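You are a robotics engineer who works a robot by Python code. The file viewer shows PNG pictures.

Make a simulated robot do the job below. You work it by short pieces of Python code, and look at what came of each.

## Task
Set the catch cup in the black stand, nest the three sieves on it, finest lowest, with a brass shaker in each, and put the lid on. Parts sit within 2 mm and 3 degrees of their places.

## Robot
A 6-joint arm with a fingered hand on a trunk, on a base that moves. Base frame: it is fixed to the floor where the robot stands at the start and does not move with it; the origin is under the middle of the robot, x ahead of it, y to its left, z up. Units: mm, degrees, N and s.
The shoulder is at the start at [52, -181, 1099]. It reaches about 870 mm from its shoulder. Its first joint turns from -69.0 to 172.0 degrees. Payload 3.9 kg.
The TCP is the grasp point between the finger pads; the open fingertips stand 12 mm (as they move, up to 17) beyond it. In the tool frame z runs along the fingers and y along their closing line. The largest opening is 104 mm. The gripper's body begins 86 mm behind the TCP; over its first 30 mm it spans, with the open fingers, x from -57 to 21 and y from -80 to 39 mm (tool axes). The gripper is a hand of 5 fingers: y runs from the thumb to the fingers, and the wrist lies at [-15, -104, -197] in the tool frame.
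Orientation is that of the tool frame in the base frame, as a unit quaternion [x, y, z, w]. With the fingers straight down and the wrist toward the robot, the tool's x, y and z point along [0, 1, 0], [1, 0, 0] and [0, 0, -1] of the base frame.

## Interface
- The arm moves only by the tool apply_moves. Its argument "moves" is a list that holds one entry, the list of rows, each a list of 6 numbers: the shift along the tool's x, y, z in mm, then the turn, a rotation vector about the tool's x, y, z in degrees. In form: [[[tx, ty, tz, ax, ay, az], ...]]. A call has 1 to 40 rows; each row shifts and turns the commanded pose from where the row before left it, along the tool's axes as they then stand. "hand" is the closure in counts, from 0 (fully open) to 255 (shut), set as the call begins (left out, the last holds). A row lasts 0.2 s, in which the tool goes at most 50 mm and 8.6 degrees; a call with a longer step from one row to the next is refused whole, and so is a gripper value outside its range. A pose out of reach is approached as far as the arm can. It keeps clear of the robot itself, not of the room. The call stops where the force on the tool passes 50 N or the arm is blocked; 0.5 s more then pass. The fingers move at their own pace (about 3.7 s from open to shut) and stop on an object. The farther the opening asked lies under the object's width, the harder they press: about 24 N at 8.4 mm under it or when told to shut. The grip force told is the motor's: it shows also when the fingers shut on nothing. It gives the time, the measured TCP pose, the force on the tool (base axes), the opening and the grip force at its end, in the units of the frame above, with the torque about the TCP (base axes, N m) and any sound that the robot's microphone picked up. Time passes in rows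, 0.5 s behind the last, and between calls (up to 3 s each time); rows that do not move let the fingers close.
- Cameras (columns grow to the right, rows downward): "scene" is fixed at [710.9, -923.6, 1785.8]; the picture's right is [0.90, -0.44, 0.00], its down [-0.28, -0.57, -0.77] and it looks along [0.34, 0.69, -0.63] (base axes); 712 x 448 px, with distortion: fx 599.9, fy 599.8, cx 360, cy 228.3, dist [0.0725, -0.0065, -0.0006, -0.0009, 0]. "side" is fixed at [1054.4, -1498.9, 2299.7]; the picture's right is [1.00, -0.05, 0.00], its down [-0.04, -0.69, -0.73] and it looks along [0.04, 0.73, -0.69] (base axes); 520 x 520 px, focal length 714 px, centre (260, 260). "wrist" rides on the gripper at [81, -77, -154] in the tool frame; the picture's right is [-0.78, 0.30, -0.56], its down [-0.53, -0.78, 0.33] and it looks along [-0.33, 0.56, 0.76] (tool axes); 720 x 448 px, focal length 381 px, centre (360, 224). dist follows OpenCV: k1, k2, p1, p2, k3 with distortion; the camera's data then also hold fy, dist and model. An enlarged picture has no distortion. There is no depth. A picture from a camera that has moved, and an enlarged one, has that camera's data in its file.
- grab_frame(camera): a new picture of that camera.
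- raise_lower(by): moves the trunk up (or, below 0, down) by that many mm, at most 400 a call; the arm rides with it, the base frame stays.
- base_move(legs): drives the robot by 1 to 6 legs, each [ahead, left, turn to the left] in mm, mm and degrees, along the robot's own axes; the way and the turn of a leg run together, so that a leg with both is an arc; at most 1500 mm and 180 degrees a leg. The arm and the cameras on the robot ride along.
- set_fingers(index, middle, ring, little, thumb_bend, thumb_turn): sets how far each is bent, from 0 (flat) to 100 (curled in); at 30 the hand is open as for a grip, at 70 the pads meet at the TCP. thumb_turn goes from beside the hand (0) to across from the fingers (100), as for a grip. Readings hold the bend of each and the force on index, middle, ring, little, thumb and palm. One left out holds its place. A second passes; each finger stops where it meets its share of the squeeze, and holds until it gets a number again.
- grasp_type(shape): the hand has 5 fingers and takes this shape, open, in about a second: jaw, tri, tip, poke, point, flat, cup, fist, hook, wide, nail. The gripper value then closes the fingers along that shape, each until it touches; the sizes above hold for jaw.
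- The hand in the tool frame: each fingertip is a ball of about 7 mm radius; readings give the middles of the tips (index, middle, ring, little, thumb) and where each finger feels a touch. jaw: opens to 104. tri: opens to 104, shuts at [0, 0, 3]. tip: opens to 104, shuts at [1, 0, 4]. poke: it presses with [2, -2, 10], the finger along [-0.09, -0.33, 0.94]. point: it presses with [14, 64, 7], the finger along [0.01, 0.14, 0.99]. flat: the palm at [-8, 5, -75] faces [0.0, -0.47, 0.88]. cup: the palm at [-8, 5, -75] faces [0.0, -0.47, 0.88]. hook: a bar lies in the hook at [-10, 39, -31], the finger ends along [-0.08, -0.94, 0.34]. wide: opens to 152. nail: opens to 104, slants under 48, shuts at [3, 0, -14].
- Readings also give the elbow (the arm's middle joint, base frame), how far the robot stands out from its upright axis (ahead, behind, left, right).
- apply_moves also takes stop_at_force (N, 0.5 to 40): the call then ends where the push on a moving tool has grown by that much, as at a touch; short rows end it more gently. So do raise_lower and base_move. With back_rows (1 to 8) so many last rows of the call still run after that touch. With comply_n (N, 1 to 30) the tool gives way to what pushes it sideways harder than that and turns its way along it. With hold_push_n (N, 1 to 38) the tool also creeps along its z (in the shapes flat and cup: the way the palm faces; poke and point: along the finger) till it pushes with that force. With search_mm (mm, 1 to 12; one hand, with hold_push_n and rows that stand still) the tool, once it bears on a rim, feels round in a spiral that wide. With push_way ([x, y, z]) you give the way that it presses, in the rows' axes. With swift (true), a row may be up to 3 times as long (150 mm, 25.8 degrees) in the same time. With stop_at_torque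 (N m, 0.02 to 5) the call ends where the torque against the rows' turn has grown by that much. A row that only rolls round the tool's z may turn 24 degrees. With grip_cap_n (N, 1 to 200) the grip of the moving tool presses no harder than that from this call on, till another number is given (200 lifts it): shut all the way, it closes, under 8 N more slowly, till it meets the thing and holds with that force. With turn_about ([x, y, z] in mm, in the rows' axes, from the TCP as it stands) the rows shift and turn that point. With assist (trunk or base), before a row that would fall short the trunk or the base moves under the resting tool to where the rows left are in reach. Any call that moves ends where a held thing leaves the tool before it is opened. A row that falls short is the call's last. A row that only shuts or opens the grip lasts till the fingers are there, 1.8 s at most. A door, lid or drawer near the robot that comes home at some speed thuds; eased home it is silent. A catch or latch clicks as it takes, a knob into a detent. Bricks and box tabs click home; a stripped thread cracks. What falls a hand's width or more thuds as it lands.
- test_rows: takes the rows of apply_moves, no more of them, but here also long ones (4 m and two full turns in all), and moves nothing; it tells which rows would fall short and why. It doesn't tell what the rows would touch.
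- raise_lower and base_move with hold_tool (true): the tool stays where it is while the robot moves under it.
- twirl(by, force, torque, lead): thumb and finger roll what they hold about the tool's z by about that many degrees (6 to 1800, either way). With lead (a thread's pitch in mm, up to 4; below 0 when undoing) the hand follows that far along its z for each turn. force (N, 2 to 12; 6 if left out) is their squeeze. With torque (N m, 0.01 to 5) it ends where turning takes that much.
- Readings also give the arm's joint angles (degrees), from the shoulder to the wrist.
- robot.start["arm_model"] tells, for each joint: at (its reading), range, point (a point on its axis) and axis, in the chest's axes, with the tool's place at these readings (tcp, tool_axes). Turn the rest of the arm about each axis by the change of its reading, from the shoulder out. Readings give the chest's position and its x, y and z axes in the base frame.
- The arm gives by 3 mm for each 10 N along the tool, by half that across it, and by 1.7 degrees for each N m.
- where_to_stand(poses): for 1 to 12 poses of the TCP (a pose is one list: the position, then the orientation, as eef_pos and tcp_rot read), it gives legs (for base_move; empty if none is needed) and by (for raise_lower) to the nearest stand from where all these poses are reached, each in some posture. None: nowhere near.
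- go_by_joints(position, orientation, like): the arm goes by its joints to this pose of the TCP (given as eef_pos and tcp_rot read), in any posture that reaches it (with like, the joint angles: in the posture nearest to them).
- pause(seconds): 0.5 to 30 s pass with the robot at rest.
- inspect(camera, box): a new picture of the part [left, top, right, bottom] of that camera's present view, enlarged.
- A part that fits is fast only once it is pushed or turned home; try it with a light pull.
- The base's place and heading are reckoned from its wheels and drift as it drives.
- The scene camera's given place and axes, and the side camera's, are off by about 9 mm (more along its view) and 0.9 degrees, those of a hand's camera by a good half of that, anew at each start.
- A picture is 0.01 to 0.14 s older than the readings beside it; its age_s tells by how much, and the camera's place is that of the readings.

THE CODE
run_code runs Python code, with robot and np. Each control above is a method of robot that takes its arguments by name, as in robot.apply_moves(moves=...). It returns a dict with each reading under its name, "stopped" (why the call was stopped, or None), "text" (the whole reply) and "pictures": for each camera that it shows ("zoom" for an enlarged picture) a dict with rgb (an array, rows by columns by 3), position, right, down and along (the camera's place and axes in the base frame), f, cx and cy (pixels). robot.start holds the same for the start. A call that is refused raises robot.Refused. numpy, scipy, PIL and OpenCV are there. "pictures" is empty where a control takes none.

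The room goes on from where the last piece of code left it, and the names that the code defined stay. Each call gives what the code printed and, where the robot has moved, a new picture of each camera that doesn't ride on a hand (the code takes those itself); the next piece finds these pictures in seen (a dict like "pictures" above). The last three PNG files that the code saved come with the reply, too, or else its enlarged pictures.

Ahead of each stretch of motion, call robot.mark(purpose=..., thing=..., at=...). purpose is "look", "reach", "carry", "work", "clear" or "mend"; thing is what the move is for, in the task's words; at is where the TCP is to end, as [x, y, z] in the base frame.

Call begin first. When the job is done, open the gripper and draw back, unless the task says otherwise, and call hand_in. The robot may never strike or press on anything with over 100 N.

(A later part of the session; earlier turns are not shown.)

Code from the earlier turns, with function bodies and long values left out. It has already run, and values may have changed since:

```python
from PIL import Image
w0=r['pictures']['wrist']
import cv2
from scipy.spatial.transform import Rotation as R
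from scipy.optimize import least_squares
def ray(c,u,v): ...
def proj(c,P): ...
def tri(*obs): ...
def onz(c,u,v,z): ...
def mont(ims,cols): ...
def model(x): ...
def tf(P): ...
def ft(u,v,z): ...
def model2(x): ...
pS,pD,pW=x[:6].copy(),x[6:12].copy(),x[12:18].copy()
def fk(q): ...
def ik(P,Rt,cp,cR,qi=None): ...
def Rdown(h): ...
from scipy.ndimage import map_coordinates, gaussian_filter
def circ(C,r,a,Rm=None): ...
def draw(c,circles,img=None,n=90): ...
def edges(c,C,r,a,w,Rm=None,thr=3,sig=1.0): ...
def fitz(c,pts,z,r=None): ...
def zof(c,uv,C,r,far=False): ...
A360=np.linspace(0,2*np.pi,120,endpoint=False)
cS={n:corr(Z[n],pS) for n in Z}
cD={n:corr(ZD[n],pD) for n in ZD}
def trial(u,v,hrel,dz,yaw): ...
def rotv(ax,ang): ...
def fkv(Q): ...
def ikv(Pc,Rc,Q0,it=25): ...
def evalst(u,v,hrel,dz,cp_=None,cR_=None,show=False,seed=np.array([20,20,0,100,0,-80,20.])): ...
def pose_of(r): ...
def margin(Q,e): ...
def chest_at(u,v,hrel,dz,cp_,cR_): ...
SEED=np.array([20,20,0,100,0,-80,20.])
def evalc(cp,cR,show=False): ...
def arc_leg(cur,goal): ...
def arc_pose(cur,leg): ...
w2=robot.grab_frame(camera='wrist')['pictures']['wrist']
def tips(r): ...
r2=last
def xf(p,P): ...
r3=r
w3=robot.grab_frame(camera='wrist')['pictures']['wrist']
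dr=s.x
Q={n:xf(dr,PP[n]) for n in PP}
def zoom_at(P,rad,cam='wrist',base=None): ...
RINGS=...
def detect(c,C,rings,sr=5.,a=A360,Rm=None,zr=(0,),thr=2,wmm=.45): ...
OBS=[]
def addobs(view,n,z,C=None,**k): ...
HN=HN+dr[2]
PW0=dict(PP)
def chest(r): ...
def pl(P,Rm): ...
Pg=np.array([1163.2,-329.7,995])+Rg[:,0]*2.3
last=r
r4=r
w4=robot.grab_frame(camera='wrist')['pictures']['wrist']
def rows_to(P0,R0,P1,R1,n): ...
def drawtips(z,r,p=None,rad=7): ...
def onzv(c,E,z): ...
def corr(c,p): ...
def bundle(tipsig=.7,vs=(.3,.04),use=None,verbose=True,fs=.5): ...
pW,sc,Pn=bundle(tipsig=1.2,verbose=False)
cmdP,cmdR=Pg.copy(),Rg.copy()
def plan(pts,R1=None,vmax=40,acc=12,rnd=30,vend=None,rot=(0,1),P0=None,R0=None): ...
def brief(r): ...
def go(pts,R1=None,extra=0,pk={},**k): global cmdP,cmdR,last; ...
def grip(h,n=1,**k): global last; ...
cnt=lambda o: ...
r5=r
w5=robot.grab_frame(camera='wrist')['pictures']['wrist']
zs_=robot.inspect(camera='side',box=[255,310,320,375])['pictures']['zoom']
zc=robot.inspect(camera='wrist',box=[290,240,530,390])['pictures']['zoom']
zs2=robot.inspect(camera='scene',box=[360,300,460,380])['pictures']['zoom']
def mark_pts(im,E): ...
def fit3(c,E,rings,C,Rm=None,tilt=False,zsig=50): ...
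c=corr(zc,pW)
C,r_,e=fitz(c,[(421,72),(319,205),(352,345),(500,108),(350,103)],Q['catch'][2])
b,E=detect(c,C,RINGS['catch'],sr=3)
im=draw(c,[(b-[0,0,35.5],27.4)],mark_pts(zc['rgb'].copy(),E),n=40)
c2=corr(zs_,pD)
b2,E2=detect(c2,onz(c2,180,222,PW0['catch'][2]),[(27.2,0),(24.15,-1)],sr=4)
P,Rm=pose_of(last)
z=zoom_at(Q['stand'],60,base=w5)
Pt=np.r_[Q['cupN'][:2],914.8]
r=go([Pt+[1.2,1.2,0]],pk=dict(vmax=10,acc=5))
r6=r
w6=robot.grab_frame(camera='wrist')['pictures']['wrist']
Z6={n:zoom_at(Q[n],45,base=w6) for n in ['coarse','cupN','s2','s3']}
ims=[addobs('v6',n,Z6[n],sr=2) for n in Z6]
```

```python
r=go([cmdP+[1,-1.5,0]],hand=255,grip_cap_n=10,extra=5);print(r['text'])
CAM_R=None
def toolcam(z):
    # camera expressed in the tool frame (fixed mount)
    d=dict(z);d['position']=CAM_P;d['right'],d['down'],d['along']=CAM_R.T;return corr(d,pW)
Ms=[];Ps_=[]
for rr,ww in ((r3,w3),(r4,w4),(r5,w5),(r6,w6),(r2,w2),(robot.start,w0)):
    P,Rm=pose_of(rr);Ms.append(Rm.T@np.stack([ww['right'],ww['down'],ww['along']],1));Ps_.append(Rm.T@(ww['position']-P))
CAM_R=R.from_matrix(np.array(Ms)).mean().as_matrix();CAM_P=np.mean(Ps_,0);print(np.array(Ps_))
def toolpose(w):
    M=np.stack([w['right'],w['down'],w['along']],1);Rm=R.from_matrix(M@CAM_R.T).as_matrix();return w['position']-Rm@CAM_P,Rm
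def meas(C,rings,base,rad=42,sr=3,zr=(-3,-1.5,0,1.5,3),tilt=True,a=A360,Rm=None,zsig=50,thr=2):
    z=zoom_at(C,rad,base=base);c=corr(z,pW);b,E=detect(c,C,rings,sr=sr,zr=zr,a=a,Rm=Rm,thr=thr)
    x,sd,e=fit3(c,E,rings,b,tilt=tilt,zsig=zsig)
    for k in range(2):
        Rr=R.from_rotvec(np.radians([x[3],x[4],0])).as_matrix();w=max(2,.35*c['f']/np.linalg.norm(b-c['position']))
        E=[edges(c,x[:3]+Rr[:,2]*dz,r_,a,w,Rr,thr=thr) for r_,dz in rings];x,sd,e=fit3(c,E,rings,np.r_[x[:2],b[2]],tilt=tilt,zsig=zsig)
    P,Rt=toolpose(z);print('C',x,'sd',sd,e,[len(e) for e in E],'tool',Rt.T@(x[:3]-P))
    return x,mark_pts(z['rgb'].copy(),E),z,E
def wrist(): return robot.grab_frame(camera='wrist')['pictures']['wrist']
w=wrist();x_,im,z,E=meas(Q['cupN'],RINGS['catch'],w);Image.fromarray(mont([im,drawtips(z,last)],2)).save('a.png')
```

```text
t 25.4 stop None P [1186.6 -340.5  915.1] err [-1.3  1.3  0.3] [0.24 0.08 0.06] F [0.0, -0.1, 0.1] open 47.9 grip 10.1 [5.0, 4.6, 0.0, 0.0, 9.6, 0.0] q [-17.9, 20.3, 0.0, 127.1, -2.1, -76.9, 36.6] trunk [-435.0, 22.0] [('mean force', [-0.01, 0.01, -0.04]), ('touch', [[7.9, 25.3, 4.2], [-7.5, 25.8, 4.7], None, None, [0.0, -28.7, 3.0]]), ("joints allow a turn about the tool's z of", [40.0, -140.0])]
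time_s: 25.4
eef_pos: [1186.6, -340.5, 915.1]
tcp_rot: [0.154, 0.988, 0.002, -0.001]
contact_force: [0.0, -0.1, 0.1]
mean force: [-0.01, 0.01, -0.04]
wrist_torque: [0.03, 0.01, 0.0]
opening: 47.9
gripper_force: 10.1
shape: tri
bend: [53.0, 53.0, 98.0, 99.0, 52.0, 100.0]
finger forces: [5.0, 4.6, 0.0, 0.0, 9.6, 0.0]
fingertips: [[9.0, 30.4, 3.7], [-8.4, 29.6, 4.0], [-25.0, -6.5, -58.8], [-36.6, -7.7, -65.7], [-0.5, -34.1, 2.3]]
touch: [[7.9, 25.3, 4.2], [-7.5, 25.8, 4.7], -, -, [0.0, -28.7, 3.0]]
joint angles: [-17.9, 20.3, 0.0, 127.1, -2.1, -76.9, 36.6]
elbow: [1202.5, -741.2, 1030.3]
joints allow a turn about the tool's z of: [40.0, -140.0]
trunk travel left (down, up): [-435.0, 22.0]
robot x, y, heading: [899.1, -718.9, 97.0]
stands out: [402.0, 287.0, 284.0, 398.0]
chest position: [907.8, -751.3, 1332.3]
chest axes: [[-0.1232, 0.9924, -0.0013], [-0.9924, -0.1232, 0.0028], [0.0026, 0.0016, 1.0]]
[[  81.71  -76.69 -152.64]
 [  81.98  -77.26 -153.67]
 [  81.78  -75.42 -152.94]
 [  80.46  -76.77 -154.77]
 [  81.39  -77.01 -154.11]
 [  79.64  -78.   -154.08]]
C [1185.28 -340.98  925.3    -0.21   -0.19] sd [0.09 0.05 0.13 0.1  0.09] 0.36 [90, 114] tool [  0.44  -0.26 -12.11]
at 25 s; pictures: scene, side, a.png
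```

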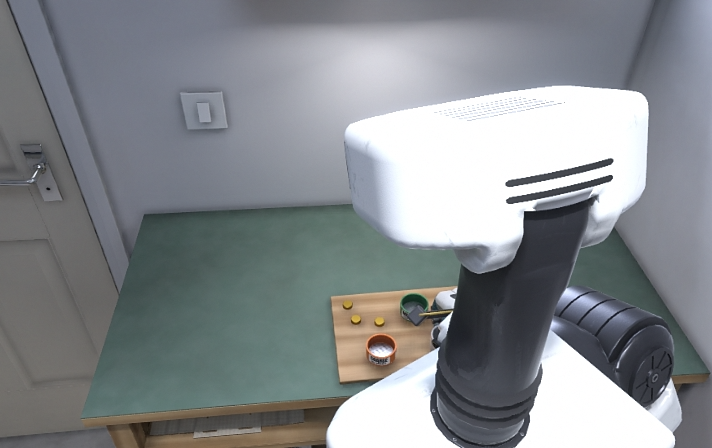

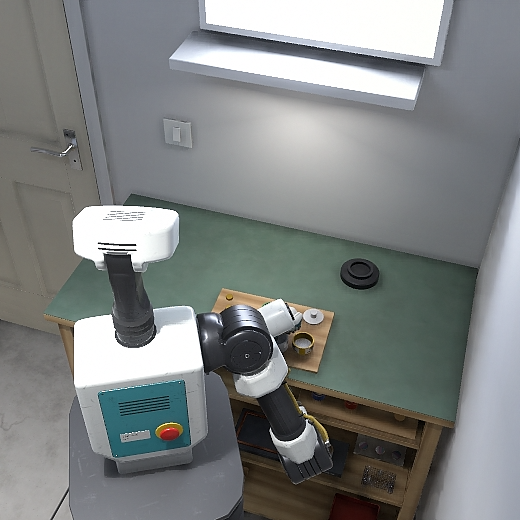

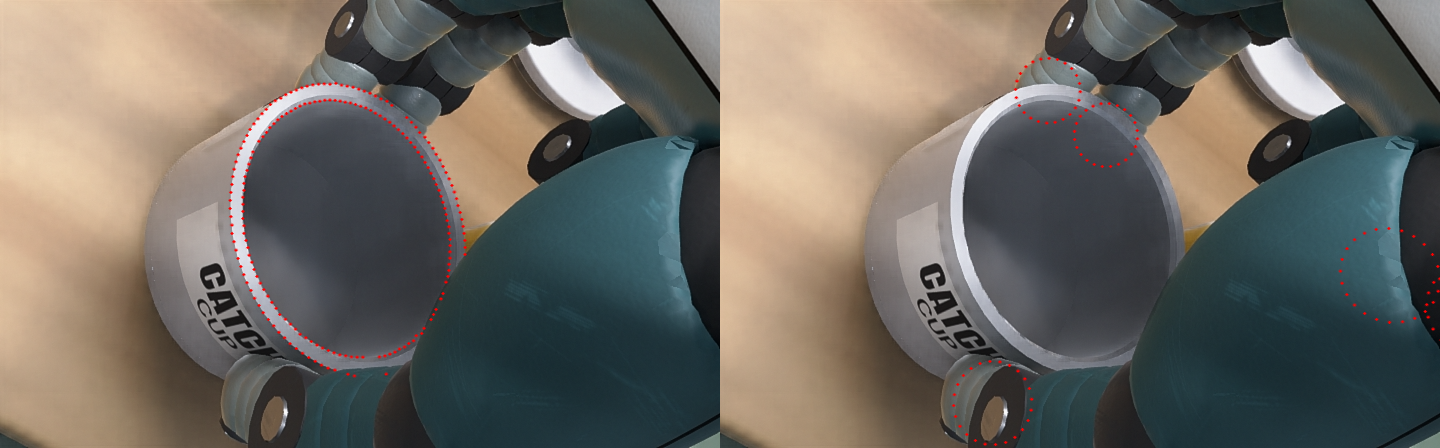

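```python
def check(pts,R1=None,pk={}):
    rows,Ps,Rs=plan(pts,R1,**pk);cp,cR=chest(last)
    Qq,e,_=ikv((Ps-cp)@cR,cR.T@Rs,SEED,25)
    t=robot.test_rows(moves=[rows])['text'].split('\n')[0]
    print(len(rows),'rows; margin',margin(Qq,e).round(0),'max dq',abs(np.diff(Qq,axis=0)).max().round(1),t)
    return t.startswith('every')
Cs=PW0['stand']
print('floor',zof(cS['stand'],(345,133),np.array([1422.35,-89.25,0]),27.8,True)-918.2)
RS=Rdown(HN-10)
St=Q['stand'].copy()
pts=[np.r_[cmdP[:2]+[1,3],972],np.r_[St[:2],972],np.r_[St[:2],948]]
pk=dict(rnd=[(25,40),(60,20)],rot=(.1,.85),vmax=42,acc=11)
if check(pts,RS,pk):
    robot.mark(purpose='carry',thing='catch cup',at=[float(St[0]),float(St[1]),923])
    r=go(pts,RS,pk=pk)
    w=wrist();P,Rt=toolpose(w)
    xc,im1,z,E=meas(P+Rt@[.44,-.26,-12.1],RINGS['catch'],w)
    z=zoom_at(St,62,base=w)
    Image.fromarray(mont([im1,draw(corr(z,pW),[(St,36),(St,29.4)],n=40)],2)).save('a.png')
```

```text
floor -10.866659873543881
14 rows; margin [23. 21. 17. 21. 19. 18. 19. 19. 20. 21. 22. 18. 14. 13.] max dq 13.4 every row is in reach
t 29.4 stop None P [1444.8  -94.3  948.4] err [-0.12  0.65  0.4 ] [-0.22  0.06  0.26] F [-0.1, 0.0, -0.8] open 47.8 grip 10.1 [4.9, 4.6, 0.0, 0.1, 9.4, 0.1] q [42.9, 34.5, 0.0, 44.0, 13.4, -56.7, 18.7] trunk [-435.0, 22.0] [('touch', [[8.1, 24.6, 3.7], [-7.7, 25.2, 3.7], None, None, [0.3, -29.1, 2.4]]), ("joints allow a turn about the tool's z of", [30.0, -30.0])]
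C [1443.81  -93.77  959.12   -0.59   -0.09] sd [0.09 0.03 0.12 0.1  0.09] 0.36 [92, 104] tool [  0.42  -0.33 -11.95]
at 29 s; pictures: scene, side, a.png
```

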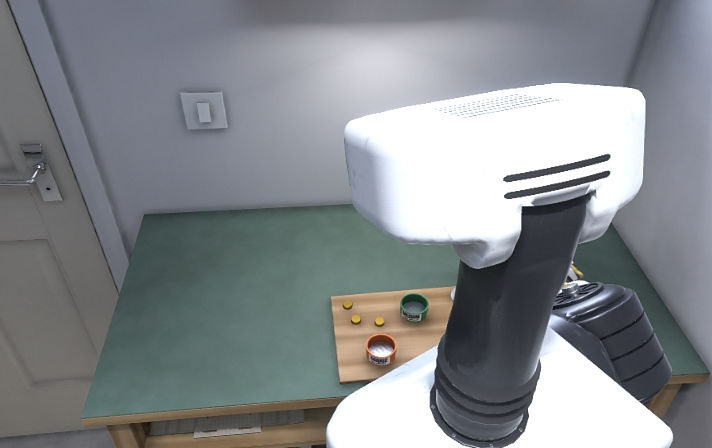

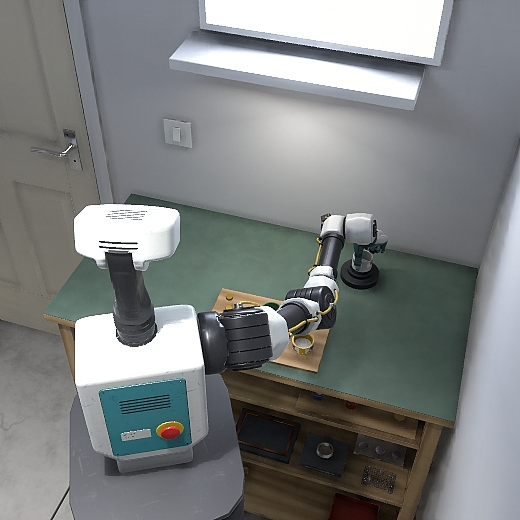

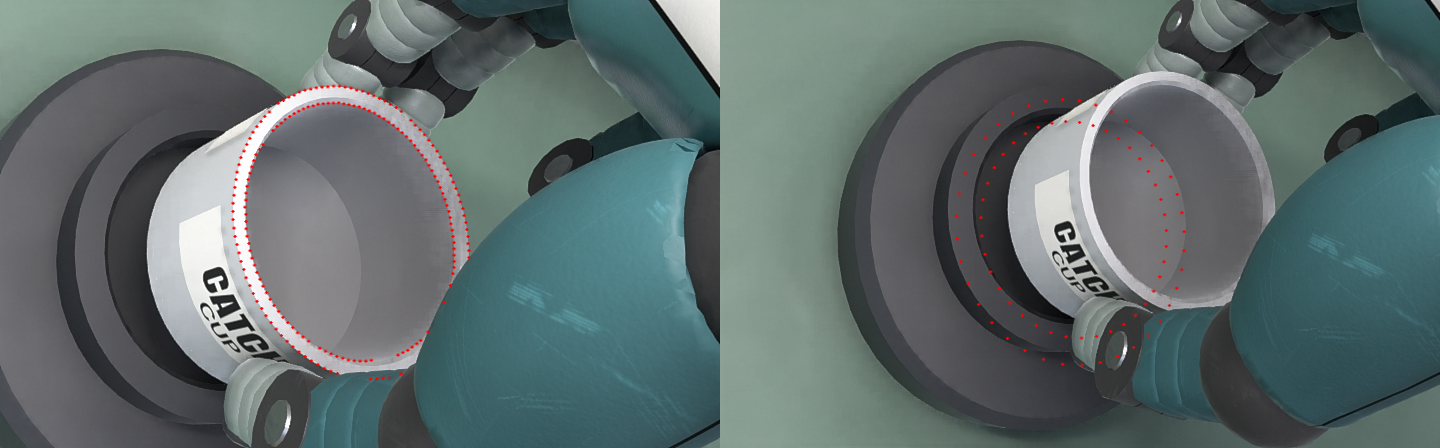

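```python
def ringfit(c,C,r_,dz,a,w=(5,2.5),thr=1.5):
    for ww in w:
        E=edges(c,C+[0,0,dz],r_,a,ww,thr=thr)
        s=least_squares(lambda x:np.linalg.norm(onzv(c,E,C[2]+x[1])[:,:2]-C[:2],axis=1)-x[0],[r_,dz],loss='cauchy',f_scale=.1);r_,dz=s.x
    return round(r_,2),round(dz,2),len(E),round(np.median(abs(s.fun)),2)
def near(c,C,half=85,n=80):
    d=c['position']-C;return np.arctan2(d[1],d[0])+np.radians(np.linspace(-half,half,n))
for cc,C in ((cS['stand'],np.array([1422.35,-89.25,918.2])),(cD['stand'],np.array([1420.74,-88.58,918.2]))):
    an=near(cc,C)
    print([ringfit(cc,C,*k) for k in [(35.7,0,A360),(29.2,0,A360),(27.8,-1.4,an+np.pi),(35.7,-10.5,an),(52.5,-10.5,A360),(54.7,-12.7,A360),(54.7,-30,an)]])
for cc,C in ((cS['catch'],np.array([1139.83,-334.64,935.07])),(cD['catch'],np.array([1139.64,-334.57,935.07]))):
    an=near(cc,C);print('cup',[ringfit(cc,C,*k) for k in [(27.2,-35,an),(25.15,0,A360),(24.15,-32,near(cc,C,50)+np.pi)]])
for cc,C in ((cS['fine'],np.array([1232.67,-351.56,929.09])),(cD['fine'],np.array([1232.52,-351.47,929.09]))):
    an=near(cc,C);print('fine',[ringfit(cc,C,*k) for k in [(27.2,-23,an),(25.15,0,A360),(24.15,-22,near(cc,C,50)+np.pi),(23,-22,near(cc,C,50)+np.pi)]])
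zd=zoom_at(PW0['stand']+[0,0,10],68,cam='side');Image.fromarray(zd['rgb']).resize((1040,1040),Image.BICUBIC).save('a.png')
```

```text
[(np.float64(35.7), np.float64(-0.04), 96, np.float64(0.08)), (np.float64(29.21), np.float64(0.02), 111, np.float64(0.07)), (np.float64(27.79), np.float64(-1.48), 80, np.float64(0.07)), (np.float64(35.7), np.float64(-10.96), 78, np.float64(0.08)), (np.float64(51.56), np.float64(-10.92), 106, np.float64(0.08)), (np.float64(54.53), np.float64(-13.94), 108, np.float64(0.08)), (np.float64(54.61), np.float64(-30.72), 79, np.float64(0.08))]
[(np.float64(35.67), np.float64(-0.04), 96, np.float64(0.08)), (np.float64(29.14), np.float64(0.07), 114, np.float64(0.07)), (np.float64(27.71), np.float64(-1.43), 80, np.float64(0.05)), (np.float64(35.76), np.float64(-10.84), 78, np.float64(0.09)), (np.float64(51.49), np.float64(-10.88), 109, np.float64(0.08)), (np.float64(54.46), np.float64(-13.93), 116, np.float64(0.09)), (np.float64(54.5), np.float64(-30.67), 78, np.float64(0.09))]
cup [(np.float64(27.11), np.float64(-34.66), 73, np.float64(0.04)), (np.float64(24.85), np.float64(0.04), 106, np.float64(0.05)), (np.float64(24.04), np.float64(-31.47), 80, np.float64(0.04))]
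cup [(np.float64(27.15), np.float64(-34.6), 80, np.float64(0.05)), (np.float64(24.89), np.float64(0.04), 101, np.float64(0.04)), (np.float64(24.16), np.float64(-31.6), 79, np.float64(0.05))]
fine [(np.float64(26.64), np.float64(-24.58), 73, np.float64(0.07)), (np.float64(24.9), np.float64(0.04), 111, np.float64(0.05)), (np.float64(23.3), np.float64(-20.82), 80, np.float64(0.06)), (np.float64(26.31), np.float64(-25.65), 45, np.float64(0.23))]
fine [(np.float64(27.07), np.float64(-24.02), 73, np.float64(0.05)), (np.float64(24.93), np.float64(0.03), 112, np.float64(0.05)), (np.float64(23.28), np.float64(-20.78), 80, np.float64(0.04)), (np.float64(23.21), np.float64(-22.25), 44, np.float64(0.18))]
at 29 s; pictures: a.png
```

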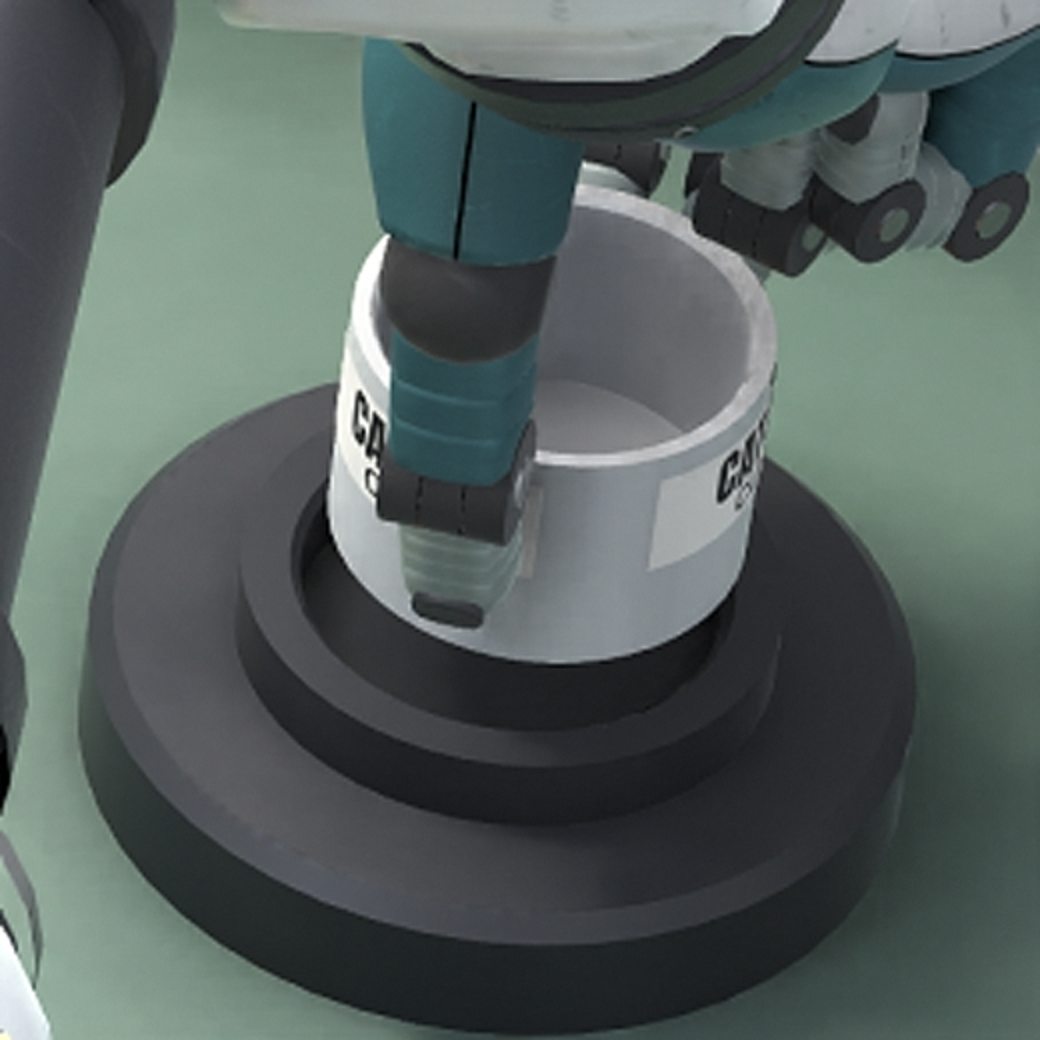

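```python
M_STAND=[(36,0,'all'),(29.45,0,'all'),(36,-11,'near'),(52,-11,'all'),(55,-14,'all'),(55,-31,'near')]
M_CUP=[(27.42,0,'all'),(25.1,0,'all'),(24.3,-.8,'far'),(27.4,-35,'near')]
M_SV=[(27.42,0,'all'),(25.1,0,'all'),(24.3,-.8,'far'),(27.4,-24,'near')]
def angs(c,C,k):
    return np.linspace(0,2*np.pi,160,endpoint=False) if k=='all' else near(c,C,75,70)+(np.pi if k=='far' else 0)
def fitmodel(c,C,M,sr=4,zr=(-4,-2,0,2,4),tilt=False,zsig=50,thr=2,s=1.):
    M=[(a*s,b*s,k) for a,b,k in M];C=np.array(C,float)
    im=gaussian_filter(c['rgb'].astype(np.float32),(1.2,1.2,0));gy,gx=np.gradient(im,axis=(0,1))
    def score(Cs):
        sc=np.zeros(len(Cs))
        for r_,dz,k in M:
            a=angs(c,C,k)[::2];pts=circ([0,0,dz],r_,a);t=proj(c,circ(C+[0,0,dz],r_,a+1e-3))-proj(c,C+pts);t/=np.linalg.norm(t,axis=1)[:,None]
            uv=proj(c,(Cs[:,None]+pts).reshape(-1,3)).reshape(len(Cs),-1,2).astype(np.float32)
            X=cv2.remap(gx,uv[...,0],uv[...,1],cv2.INTER_LINEAR);Y=cv2.remap(gy,uv[...,0],uv[...,1],cv2.INTER_LINEAR)
            sc+=np.sqrt(np.minimum(np.linalg.norm(X*t[:,1:2]-Y*t[:,0:1],axis=2),15)).sum(1)
        return sc
    best=C.copy();d=best-c['position'];d/=abs(d[2])
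    for rg,st,zz in ((sr,.3,zr),(.3,.075,(0,) if len(zr)==1 else (-1,-.5,0,.5,1))):
        g=np.arange(-rg,rg+1e-6,st);Cs=np.array([best+[i,j,0]+d*k for i in g for j in g for k in zz]);best=Cs[score(Cs).argmax()]
    x=np.r_[best,0,0];ppm=c['f']/np.linalg.norm(best-c['position']);rings=[m[:2] for m in M]
    for wm in (.5,.35,.3):
        Rr=R.from_rotvec(np.radians([x[3],x[4],0])).as_matrix()
        E=[edges(c,x[:3]+Rr[:,2]*dz,r_,angs(c,C,k),max(1.75,wm*ppm),Rr,thr=thr,sig=.8) for r_,dz,k in M]
        x,sd,e=fit3(c,E,rings,np.r_[x[:2],best[2]],tilt=tilt,zsig=zsig)
    print('  fit',x,'sd',sd,e,[len(e) for e in E])
    return x,mark_pts(c['rgb'].copy(),E),E
def wfit(C,M,w,rad=45,**k):
    z=zoom_at(np.array(C)-[0,0,10],rad,base=w);return fitmodel(corr(z,pW),C,M,**k)+(z,)
w=wrist()
xc,im1,E1,z1_=wfit(xc[:3],M_CUP,w,tilt=True)
xs,im2,E2,z2_=wfit(St,M_STAND,w,rad=65,sr=5,tilt=True)
c=corr(zd,pD)
ys,im3,_=fitmodel(c,[1420.74,-88.58,918.2],M_STAND,zr=(0,),zsig=.01,s=1/1.008)
yc,im4,_=fitmodel(c,ys[:3]+(xc-xs)[:3]/1.008,M_CUP,zr=(0,),zsig=.01,s=1/1.008)
print('wrist',xc-xs,'side',R.from_euler('z',dr[2],degrees=True).apply((yc-ys)[:3])*1.008)
Image.fromarray(mont([im1,im2],2)).save('a.png');Image.fromarray(mont([im3,im4],2)).save('b.png')
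```

```text
fit [1443.77  -93.78  959.21   -0.54    0.14] sd [0.04 0.02 0.05 0.06 0.04] 0.38 [127, 116, 59, 62]
  fit [1442.74  -91.12  910.51    0.01    0.07] sd [0.02 0.01 0.05 0.04 0.04] 0.43 [88, 96, 67, 103, 106, 58]
  fit [1420.79  -88.48  918.2    -0.     -0.  ] sd [0.01 0.02 0.01 0.   0.  ] 0.54 [100, 107, 68, 94, 116, 63]
  fit [1421.83  -91.71  966.51   -0.     -0.  ] sd [0.02 0.03 0.01 0.   0.  ] 0.67 [110, 90, 41, 70]
wrist [ 1.03 -2.66 48.69 -0.55  0.07] side [ 0.95 -3.28 48.69]
at 29 s; pictures: a.png, b.png
```

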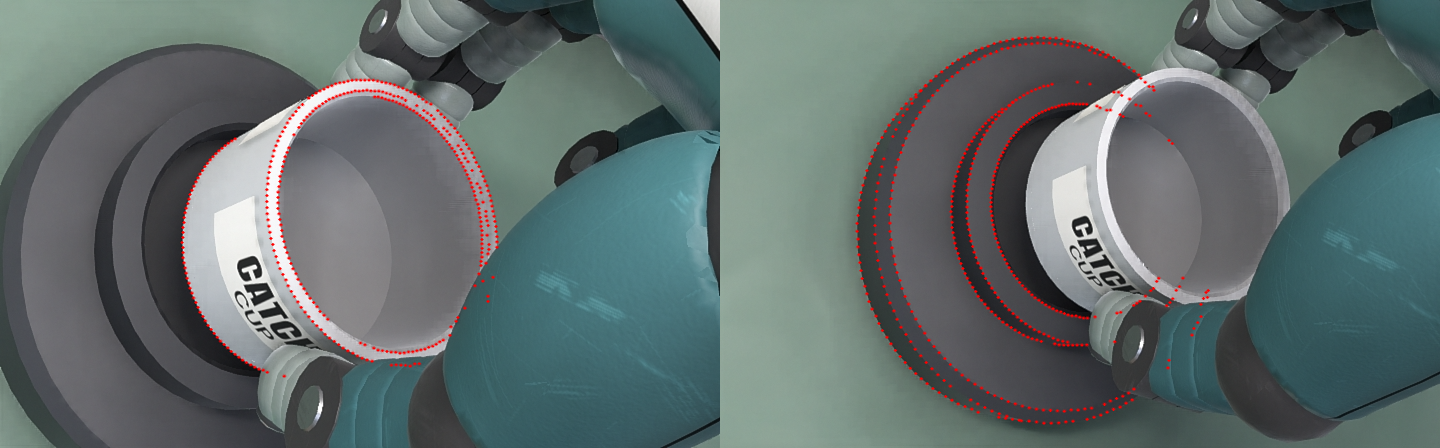

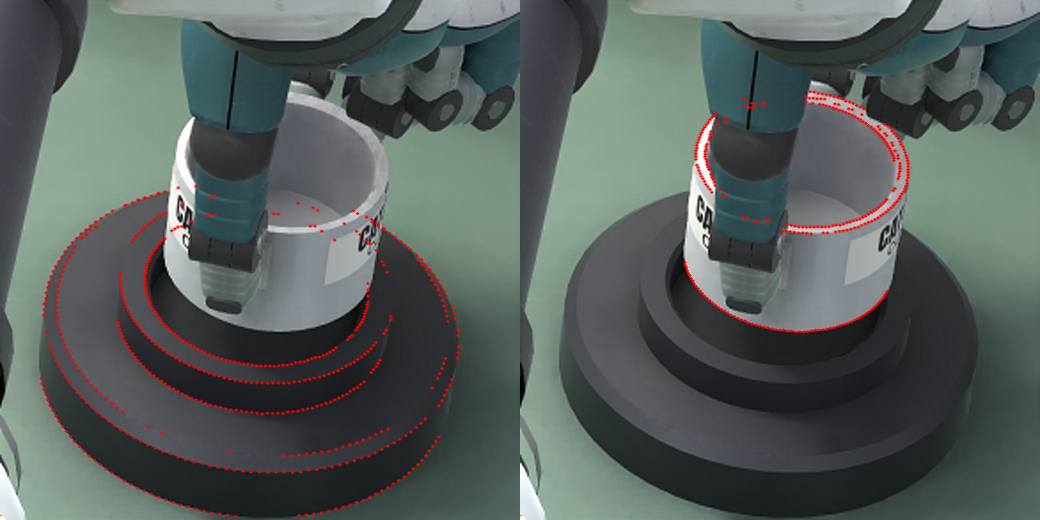

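```python
def rx(a,b=0,c=0): return R.from_rotvec(np.radians([a,b,c])).as_matrix()
r=go([cmdP+[-1,2.9,-11]],rx(.45,-.1)@cmdR,pk=dict(vmax=6,acc=4))
w=wrist();P,Rt=toolpose(w)
xc,im1,E1,z1_=wfit(P+Rt@[.42,-.3,-12],M_CUP,w,tilt=True,sr=1.5)
xs,im2,E2,z2_=wfit(xs[:3],M_STAND,w,rad=65,sr=3,tilt=True)
print(xc-xs)
```

```text
t 30.5 stop None P [1444.5  -91.6  937.1] err [0.58 0.45 0.1 ] [-0.28  0.29  0.37] F [1.0, 0.2, -1.1] open 47.8 grip 9.5 [4.9, 4.7, 0.1, 0.0, 9.5, 0.0] q [43.7, 33.7, 0.0, 41.0, 12.6, -54.1, 18.5] trunk [-435.0, 22.0] [('touch', [[8.1, 25.1, 4.7], [-7.5, 25.2, 4.0], None, None, [0.3, -29.0, 2.7]]), ("joints allow a turn about the tool's z of", [30.0, -20.0])]
  fit [1442.84  -91.18  949.27   -0.29   -0.14] sd [0.04 0.02 0.05 0.06 0.04] 0.38 [126, 118, 59, 61]
  fit [1442.9   -91.22  910.87   -0.06   -0.16] sd [0.02 0.01 0.05 0.05 0.05] 0.43 [78, 104, 65, 97, 103, 61]
[-0.05  0.04 38.4  -0.23  0.01]
at 31 s; pictures: scene, side, 148_zoom.png, 149_zoom.png
```

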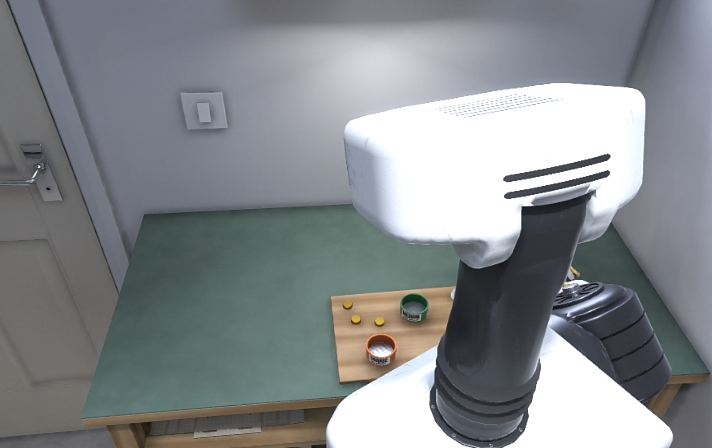

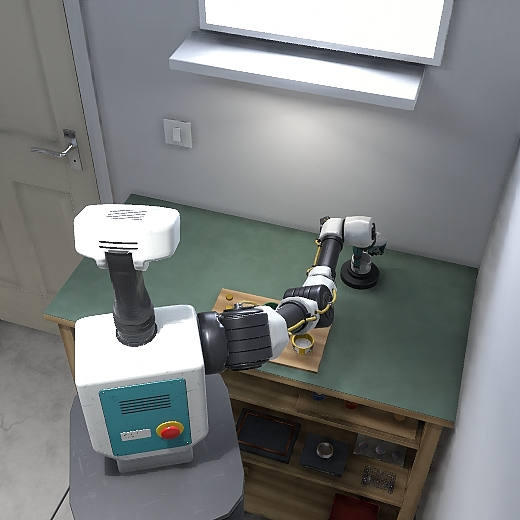

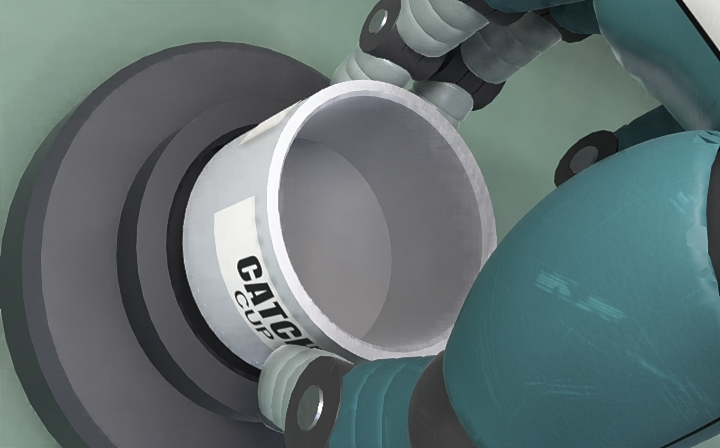

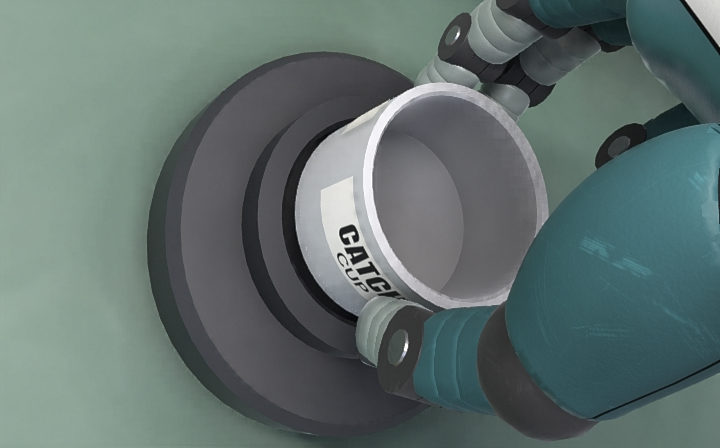

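```python
def down(steps,**k):
    global cmdP,last
    rows=[[float(a) for a in np.r_[cmdR.T@np.array(s if np.ndim(s) else [0,0,-s]),0,0,0]] for s in steps]
    r=robot.apply_moves(moves=[rows],**k);last=r
    cmdP=cmdP+sum(cmdR@np.array(x[:3]) for x in rows);brief(r)
    if r['stopped']: cmdP[2]=r['eef_pos'][2]
    return r
r=down([2,3,3,3,2,1,1,1,0,0],stop_at_force=4)
w=wrist();P,Rt=toolpose(w)
xc,im1,E1,z1_=wfit(P+Rt@[.42,-.3,-12],M_CUP,w,tilt=True,sr=1.5)
xs,im2,E2,z2_=wfit(xs[:3],M_STAND,w,rad=65,sr=3,tilt=True)
print(xc-xs);Image.fromarray(mont([im1,im2],2)).save('a.png')
```

```text
t 32.7 stop stopped in row 9: the force on the tool changed by as much as was asked; the commanded pose now lies on the row's line, as far along as the tool got P [1445.7  -92.5  925.1] err [ 1.78 -0.45  4.1 ] [-0.28  0.29  0.37] F [0.4, -1.0, 2.0] open 47.8 grip 10.1 [4.9, 4.7, 0.0, 0.0, 9.7, 0.1] q [44.6, 33.1, 0.0, 37.3, 12.2, -51.1, 17.9] trunk [-435.0, 22.0] [('touch', [[8.3, 25.8, 4.2], [-8.6, 25.4, 3.5], None, None, [0.4, -28.9, 2.8]]), ("joints allow a turn about the tool's z of", [30.0, -20.0]), ('stopped in row 9', "the force on the tool changed by as much as was asked; the commanded pose now lies on the row's line, as far along as the tool got")]
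  fit [1443.36  -91.86  935.66   -0.04    0.03] sd [0.09 0.03 0.12 0.08 0.08] 0.43 [125, 108, 57, 12]
  fit [1443.32  -91.45  910.18   -0.1    -0.13] sd [0.02 0.02 0.05 0.04 0.04] 0.44 [76, 70, 62, 98, 109, 61]
[ 0.04 -0.41 25.48  0.06  0.16]
at 33 s; pictures: scene, side, a.png
```

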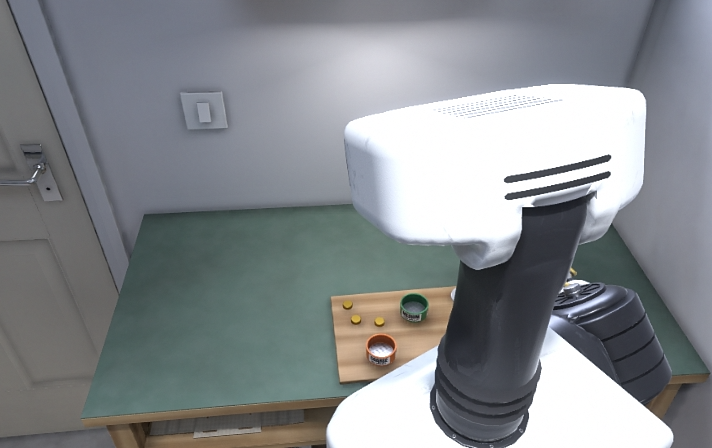

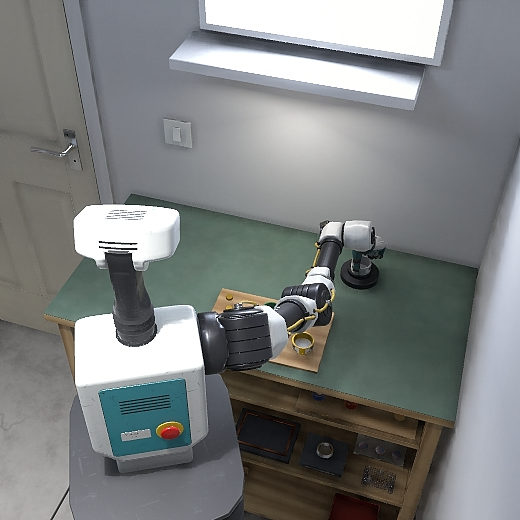

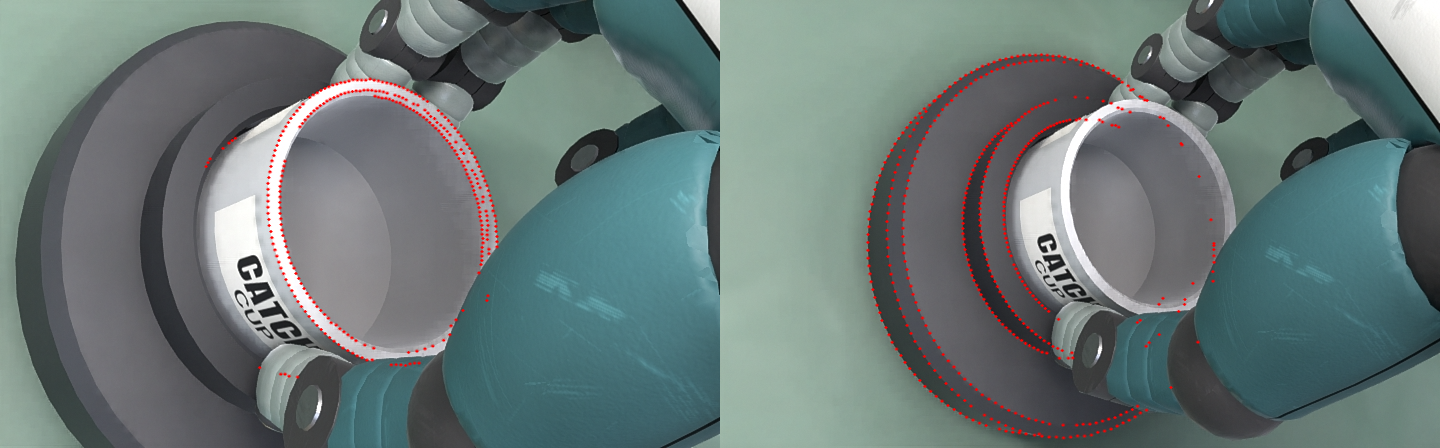

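```python
for cc,C in ((cS['stand'],np.array([1422.35,-89.25,918.2])),(cD['stand'],np.array([1420.74,-88.58,918.2]))):
    print(ringfit(cc,C,27.8,-10.5,near(cc,C,60)+np.pi))
SD0=np.array([1420.76,-88.53,918.2])
def side_h(h,M,show=None,rad=68,sr=3,dz=10):
    zd=zoom_at(SD0+[0,0,dz],rad,cam='side');c=corr(zd,pD)
    ys,im3,_=fitmodel(c,SD0,M_STAND,zr=(0,),zsig=.01,s=1/1.008)
    yc,im4,_=fitmodel(c,ys[:3]+[0,0,h/1.008],M,zr=(0,),zsig=.01,s=1/1.008,sr=sr)
    print('side offset at h',h,R.from_euler('z',dr[2],degrees=True).apply((yc-ys)[:3])*1.008)
    if show: Image.fromarray(mont([zd['rgb'],im4],2)).save(show)
side_h(24,M_CUP[:3],'a.png')
```

```text
(np.float64(27.69), np.float64(-10.81), 80, np.float64(0.08))
(np.float64(27.49), np.float64(-10.55), 80, np.float64(0.09))
  fit [1420.77  -88.47  918.2    -0.     -0.  ] sd [0.01 0.02 0.01 0.   0.  ] 0.54 [98, 81, 62, 104, 121, 60]
  fit [1421.4   -88.03  942.01    0.     -0.  ] sd [0.02 0.02 0.01 0.   0.  ] 0.53 [109, 85, 41]
side offset at h 24 [ 0.65  0.43 24.  ]
at 33 s; pictures: a.png
```

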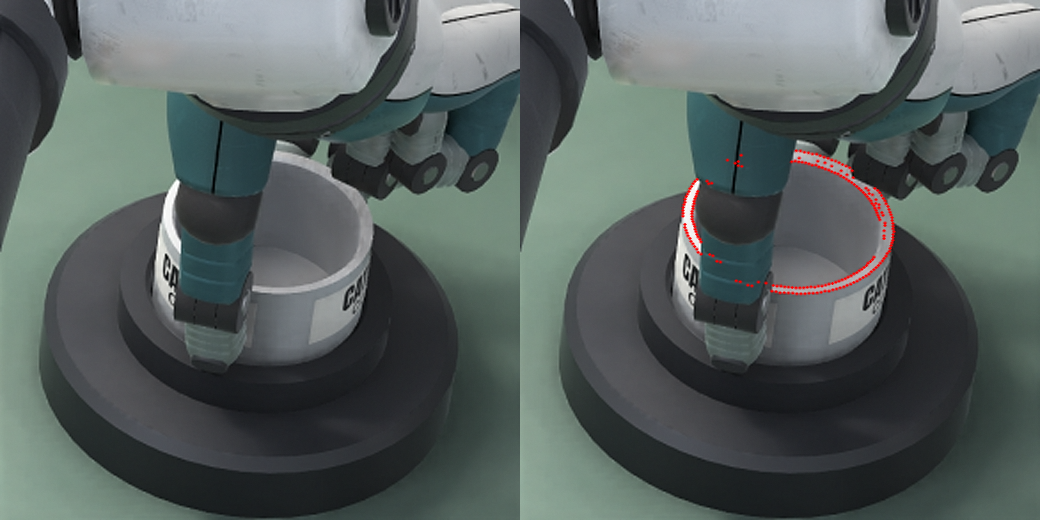

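```python
STK=cmdP[:2]+[-.5,.35];RSc=cmdR.copy();print(STK)
robot.mark(purpose='clear',thing='catch cup',at=[float(cmdP[0]),float(cmdP[1]),970])
r=grip(cnt(70),3)
RF=rx(-.2,-.1)@Rdown(HN-20);Pf=np.r_[Q['fine'][:2]+[1,0],944]
pts=[np.r_[cmdP[:2],972],np.r_[Pf[:2],968],Pf];pk=dict(rnd=[(20,50),(50,20)],rot=(.15,.85),vmax=42,acc=11)
if check(pts,RF,pk):
    robot.mark(purpose='reach',thing='fine sieve',at=[float(Pf[0]),float(Pf[1]),911])
    r=go(pts,RF,pk=pk)
    w=wrist();P,Rt=toolpose(w);print('cam tcp',P)
    xf_,im1,E1,z1_=wfit(Q['fine'],M_SV,w,tilt=True,sr=4)
    print('rel',xf_[:3]-P)
    Image.fromarray(mont([w['rgb'],im1],2)).save('a.png')
    side_h(24,M_CUP[:3],'b.png')
```

```text
[1443.42  -91.7 ]
t 34.7 stop None P [1445.3  -92.   923.6] err [ 1.38  0.05 -1.5 ] [-0.28  0.29  0.37] F [0.2, -0.3, -0.2] open 69.2 grip 0.1 [0.0, 0.0, 0.0, 0.1, 0.1, 0.0] q [44.5, 33.1, 0.0, 37.3, 12.1, -51.1, 17.9] trunk [-435.0, 22.0] [('mean force', [-0.01, -0.2, 0.49]), ("joints allow a turn about the tool's z of", [30.0, -20.0])]
tips [[9.0, 42.2, 4.8], [-7.8, 42.5, 3.6], [-25.4, -6.9, -55.9], [-36.9, -8.1, -62.9], [0.8, -42.1, 3.4]]
13 rows; margin [11. 14. 20. 21. 20. 19. 18. 17. 18. 19. 21. 22. 23.] max dq 16.1 every row is in reach
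t 38.5 stop None P [1251.9 -353.9  943.1] err [ 1.46 -0.69 -0.9 ] [ 0.01 -0.07  0.33] F [-0.4, 0.2, 0.9] open 69.3 grip 0.1 [0.0, 0.1, 0.1, 0.1, 0.1, 0.0] q [-19.0, 32.8, 0.0, 128.7, -2.8, -89.8, 65.5] trunk [-435.0, 22.0] [("joints allow a turn about the tool's z of", [40.0, -20.0])]
cam tcp [1252.09 -353.27  944.4 ]
  fit [1250.75 -351.9   920.61   -0.06    0.08] sd [0.04 0.02 0.06 0.08 0.06] 0.37 [157, 135, 70, 65]
rel [ -1.34   1.37 -23.8 ]
  fit [1420.77  -88.46  918.2    -0.     -0.  ] sd [0.01 0.02 0.01 0.   0.  ] 0.53 [104, 80, 67, 110, 129, 60]
  fit [1421.45  -88.04  942.01    0.     -0.  ] sd [0.02 0.02 0.01 0.   0.  ] 0.54 [158, 144, 70]
side offset at h 24 [ 0.69  0.41 24.  ]
at 39 s; pictures: scene, side, a.png, b.png
```

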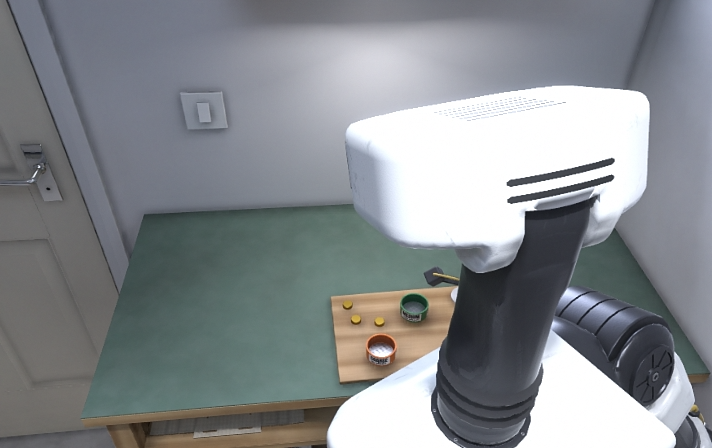

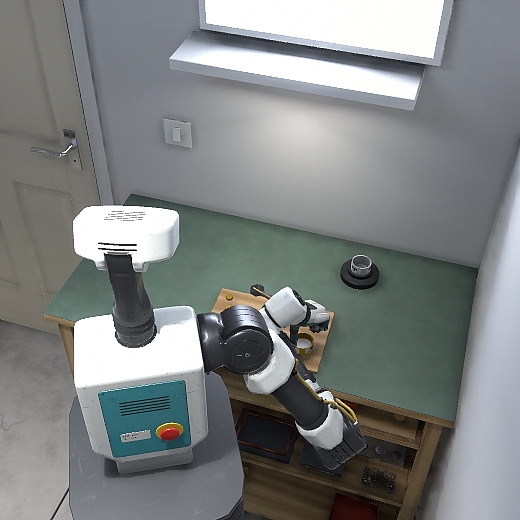

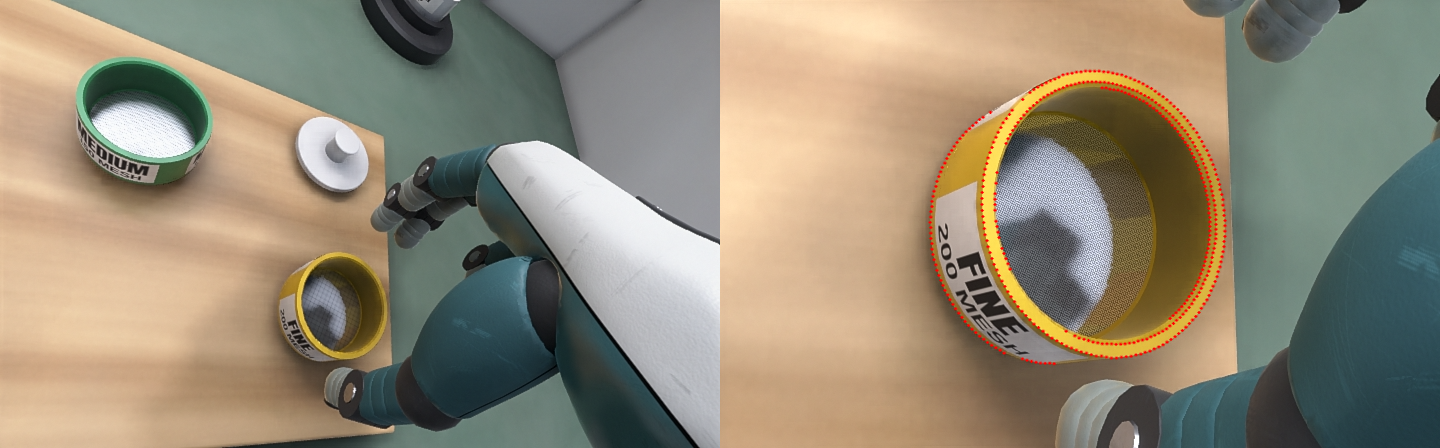

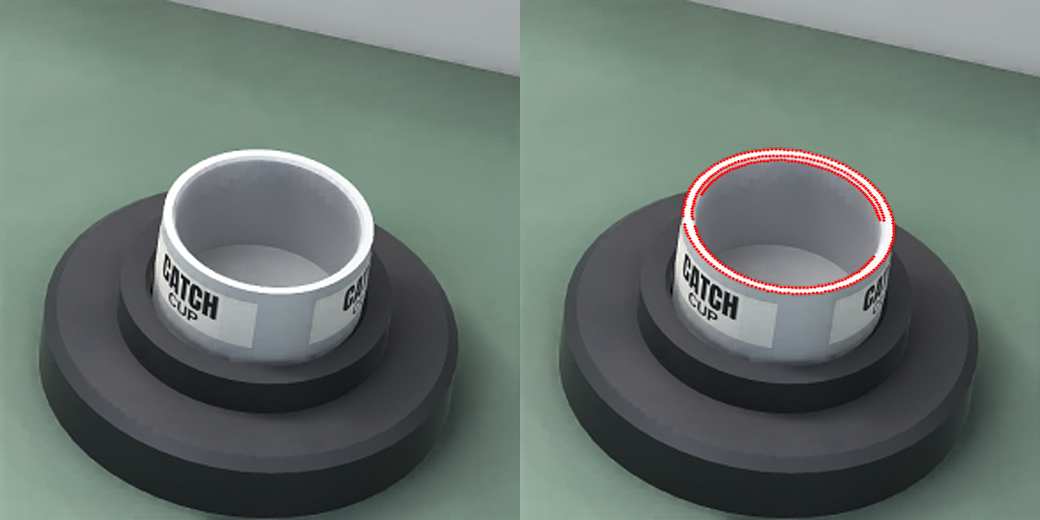

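```python
zl=zoom_at(Q['knob']-[0,0,10],40,base=w);w7=w
def pick_sieve(xf_,P,depth=8.7):
    d=xf_[:3]-P-[0,0,depth]-cmdR@[.4,-.3,0]
    r=go([cmdP+d*[1,1,.5],cmdP+d],pk=dict(vmax=12,acc=6))
    w=wrist();P,Rt=toolpose(w)
    x,im,_,_=wfit(xf_[:3],M_SV,w,tilt=True,sr=3);t=Rt.T@(x[:3]-P);print('in tool',t)
    return x,im,t,len(_ if False else [])
x,im1,t,_=pick_sieve(xf_,P)
if np.linalg.norm(t[:2])<2.5 and abs(x[3:]).max()<1 and np.linalg.norm(x[:3]-xf_[:3])<2:
    r=grip(255,5,grip_cap_n=10)
    w=wrist();P,Rt=toolpose(w)
    x,im2,_,_=wfit(x[:3],M_SV,w,tilt=True,sr=3);TH=Rt.T@(x[:3]-P);print('held',TH)
    Image.fromarray(mont([im1,im2],2)).save('a.png')
else: Image.fromarray(im1).save('a.png')
Image.fromarray(zl['rgb']).save('b.png')
```

```text
t 39.9 stop None P [1251.6 -350.3  910.6] err [ 2.01  1.59 -0.9 ] [ 0.01 -0.07  0.33] F [0.8, -0.3, 0.6] open 69.3 grip 0.1 [0.0, 0.0, 0.0, 0.1, 0.0, 0.1] q [-18.8, 27.3, 0.0, 123.2, -7.0, -84.3, 62.6] trunk [-435.0, 22.0] [("joints allow a turn about the tool's z of", [50.0, -40.0])]
  fit [1251.03 -353.51  918.9     0.08    0.12] sd [0.04 0.01 0.05 0.07 0.05] 0.38 [135, 134, 67, 69]
in tool [-0.79 -0.26 -9.14]
at 40 s; pictures: scene, side, a.png, b.png
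```

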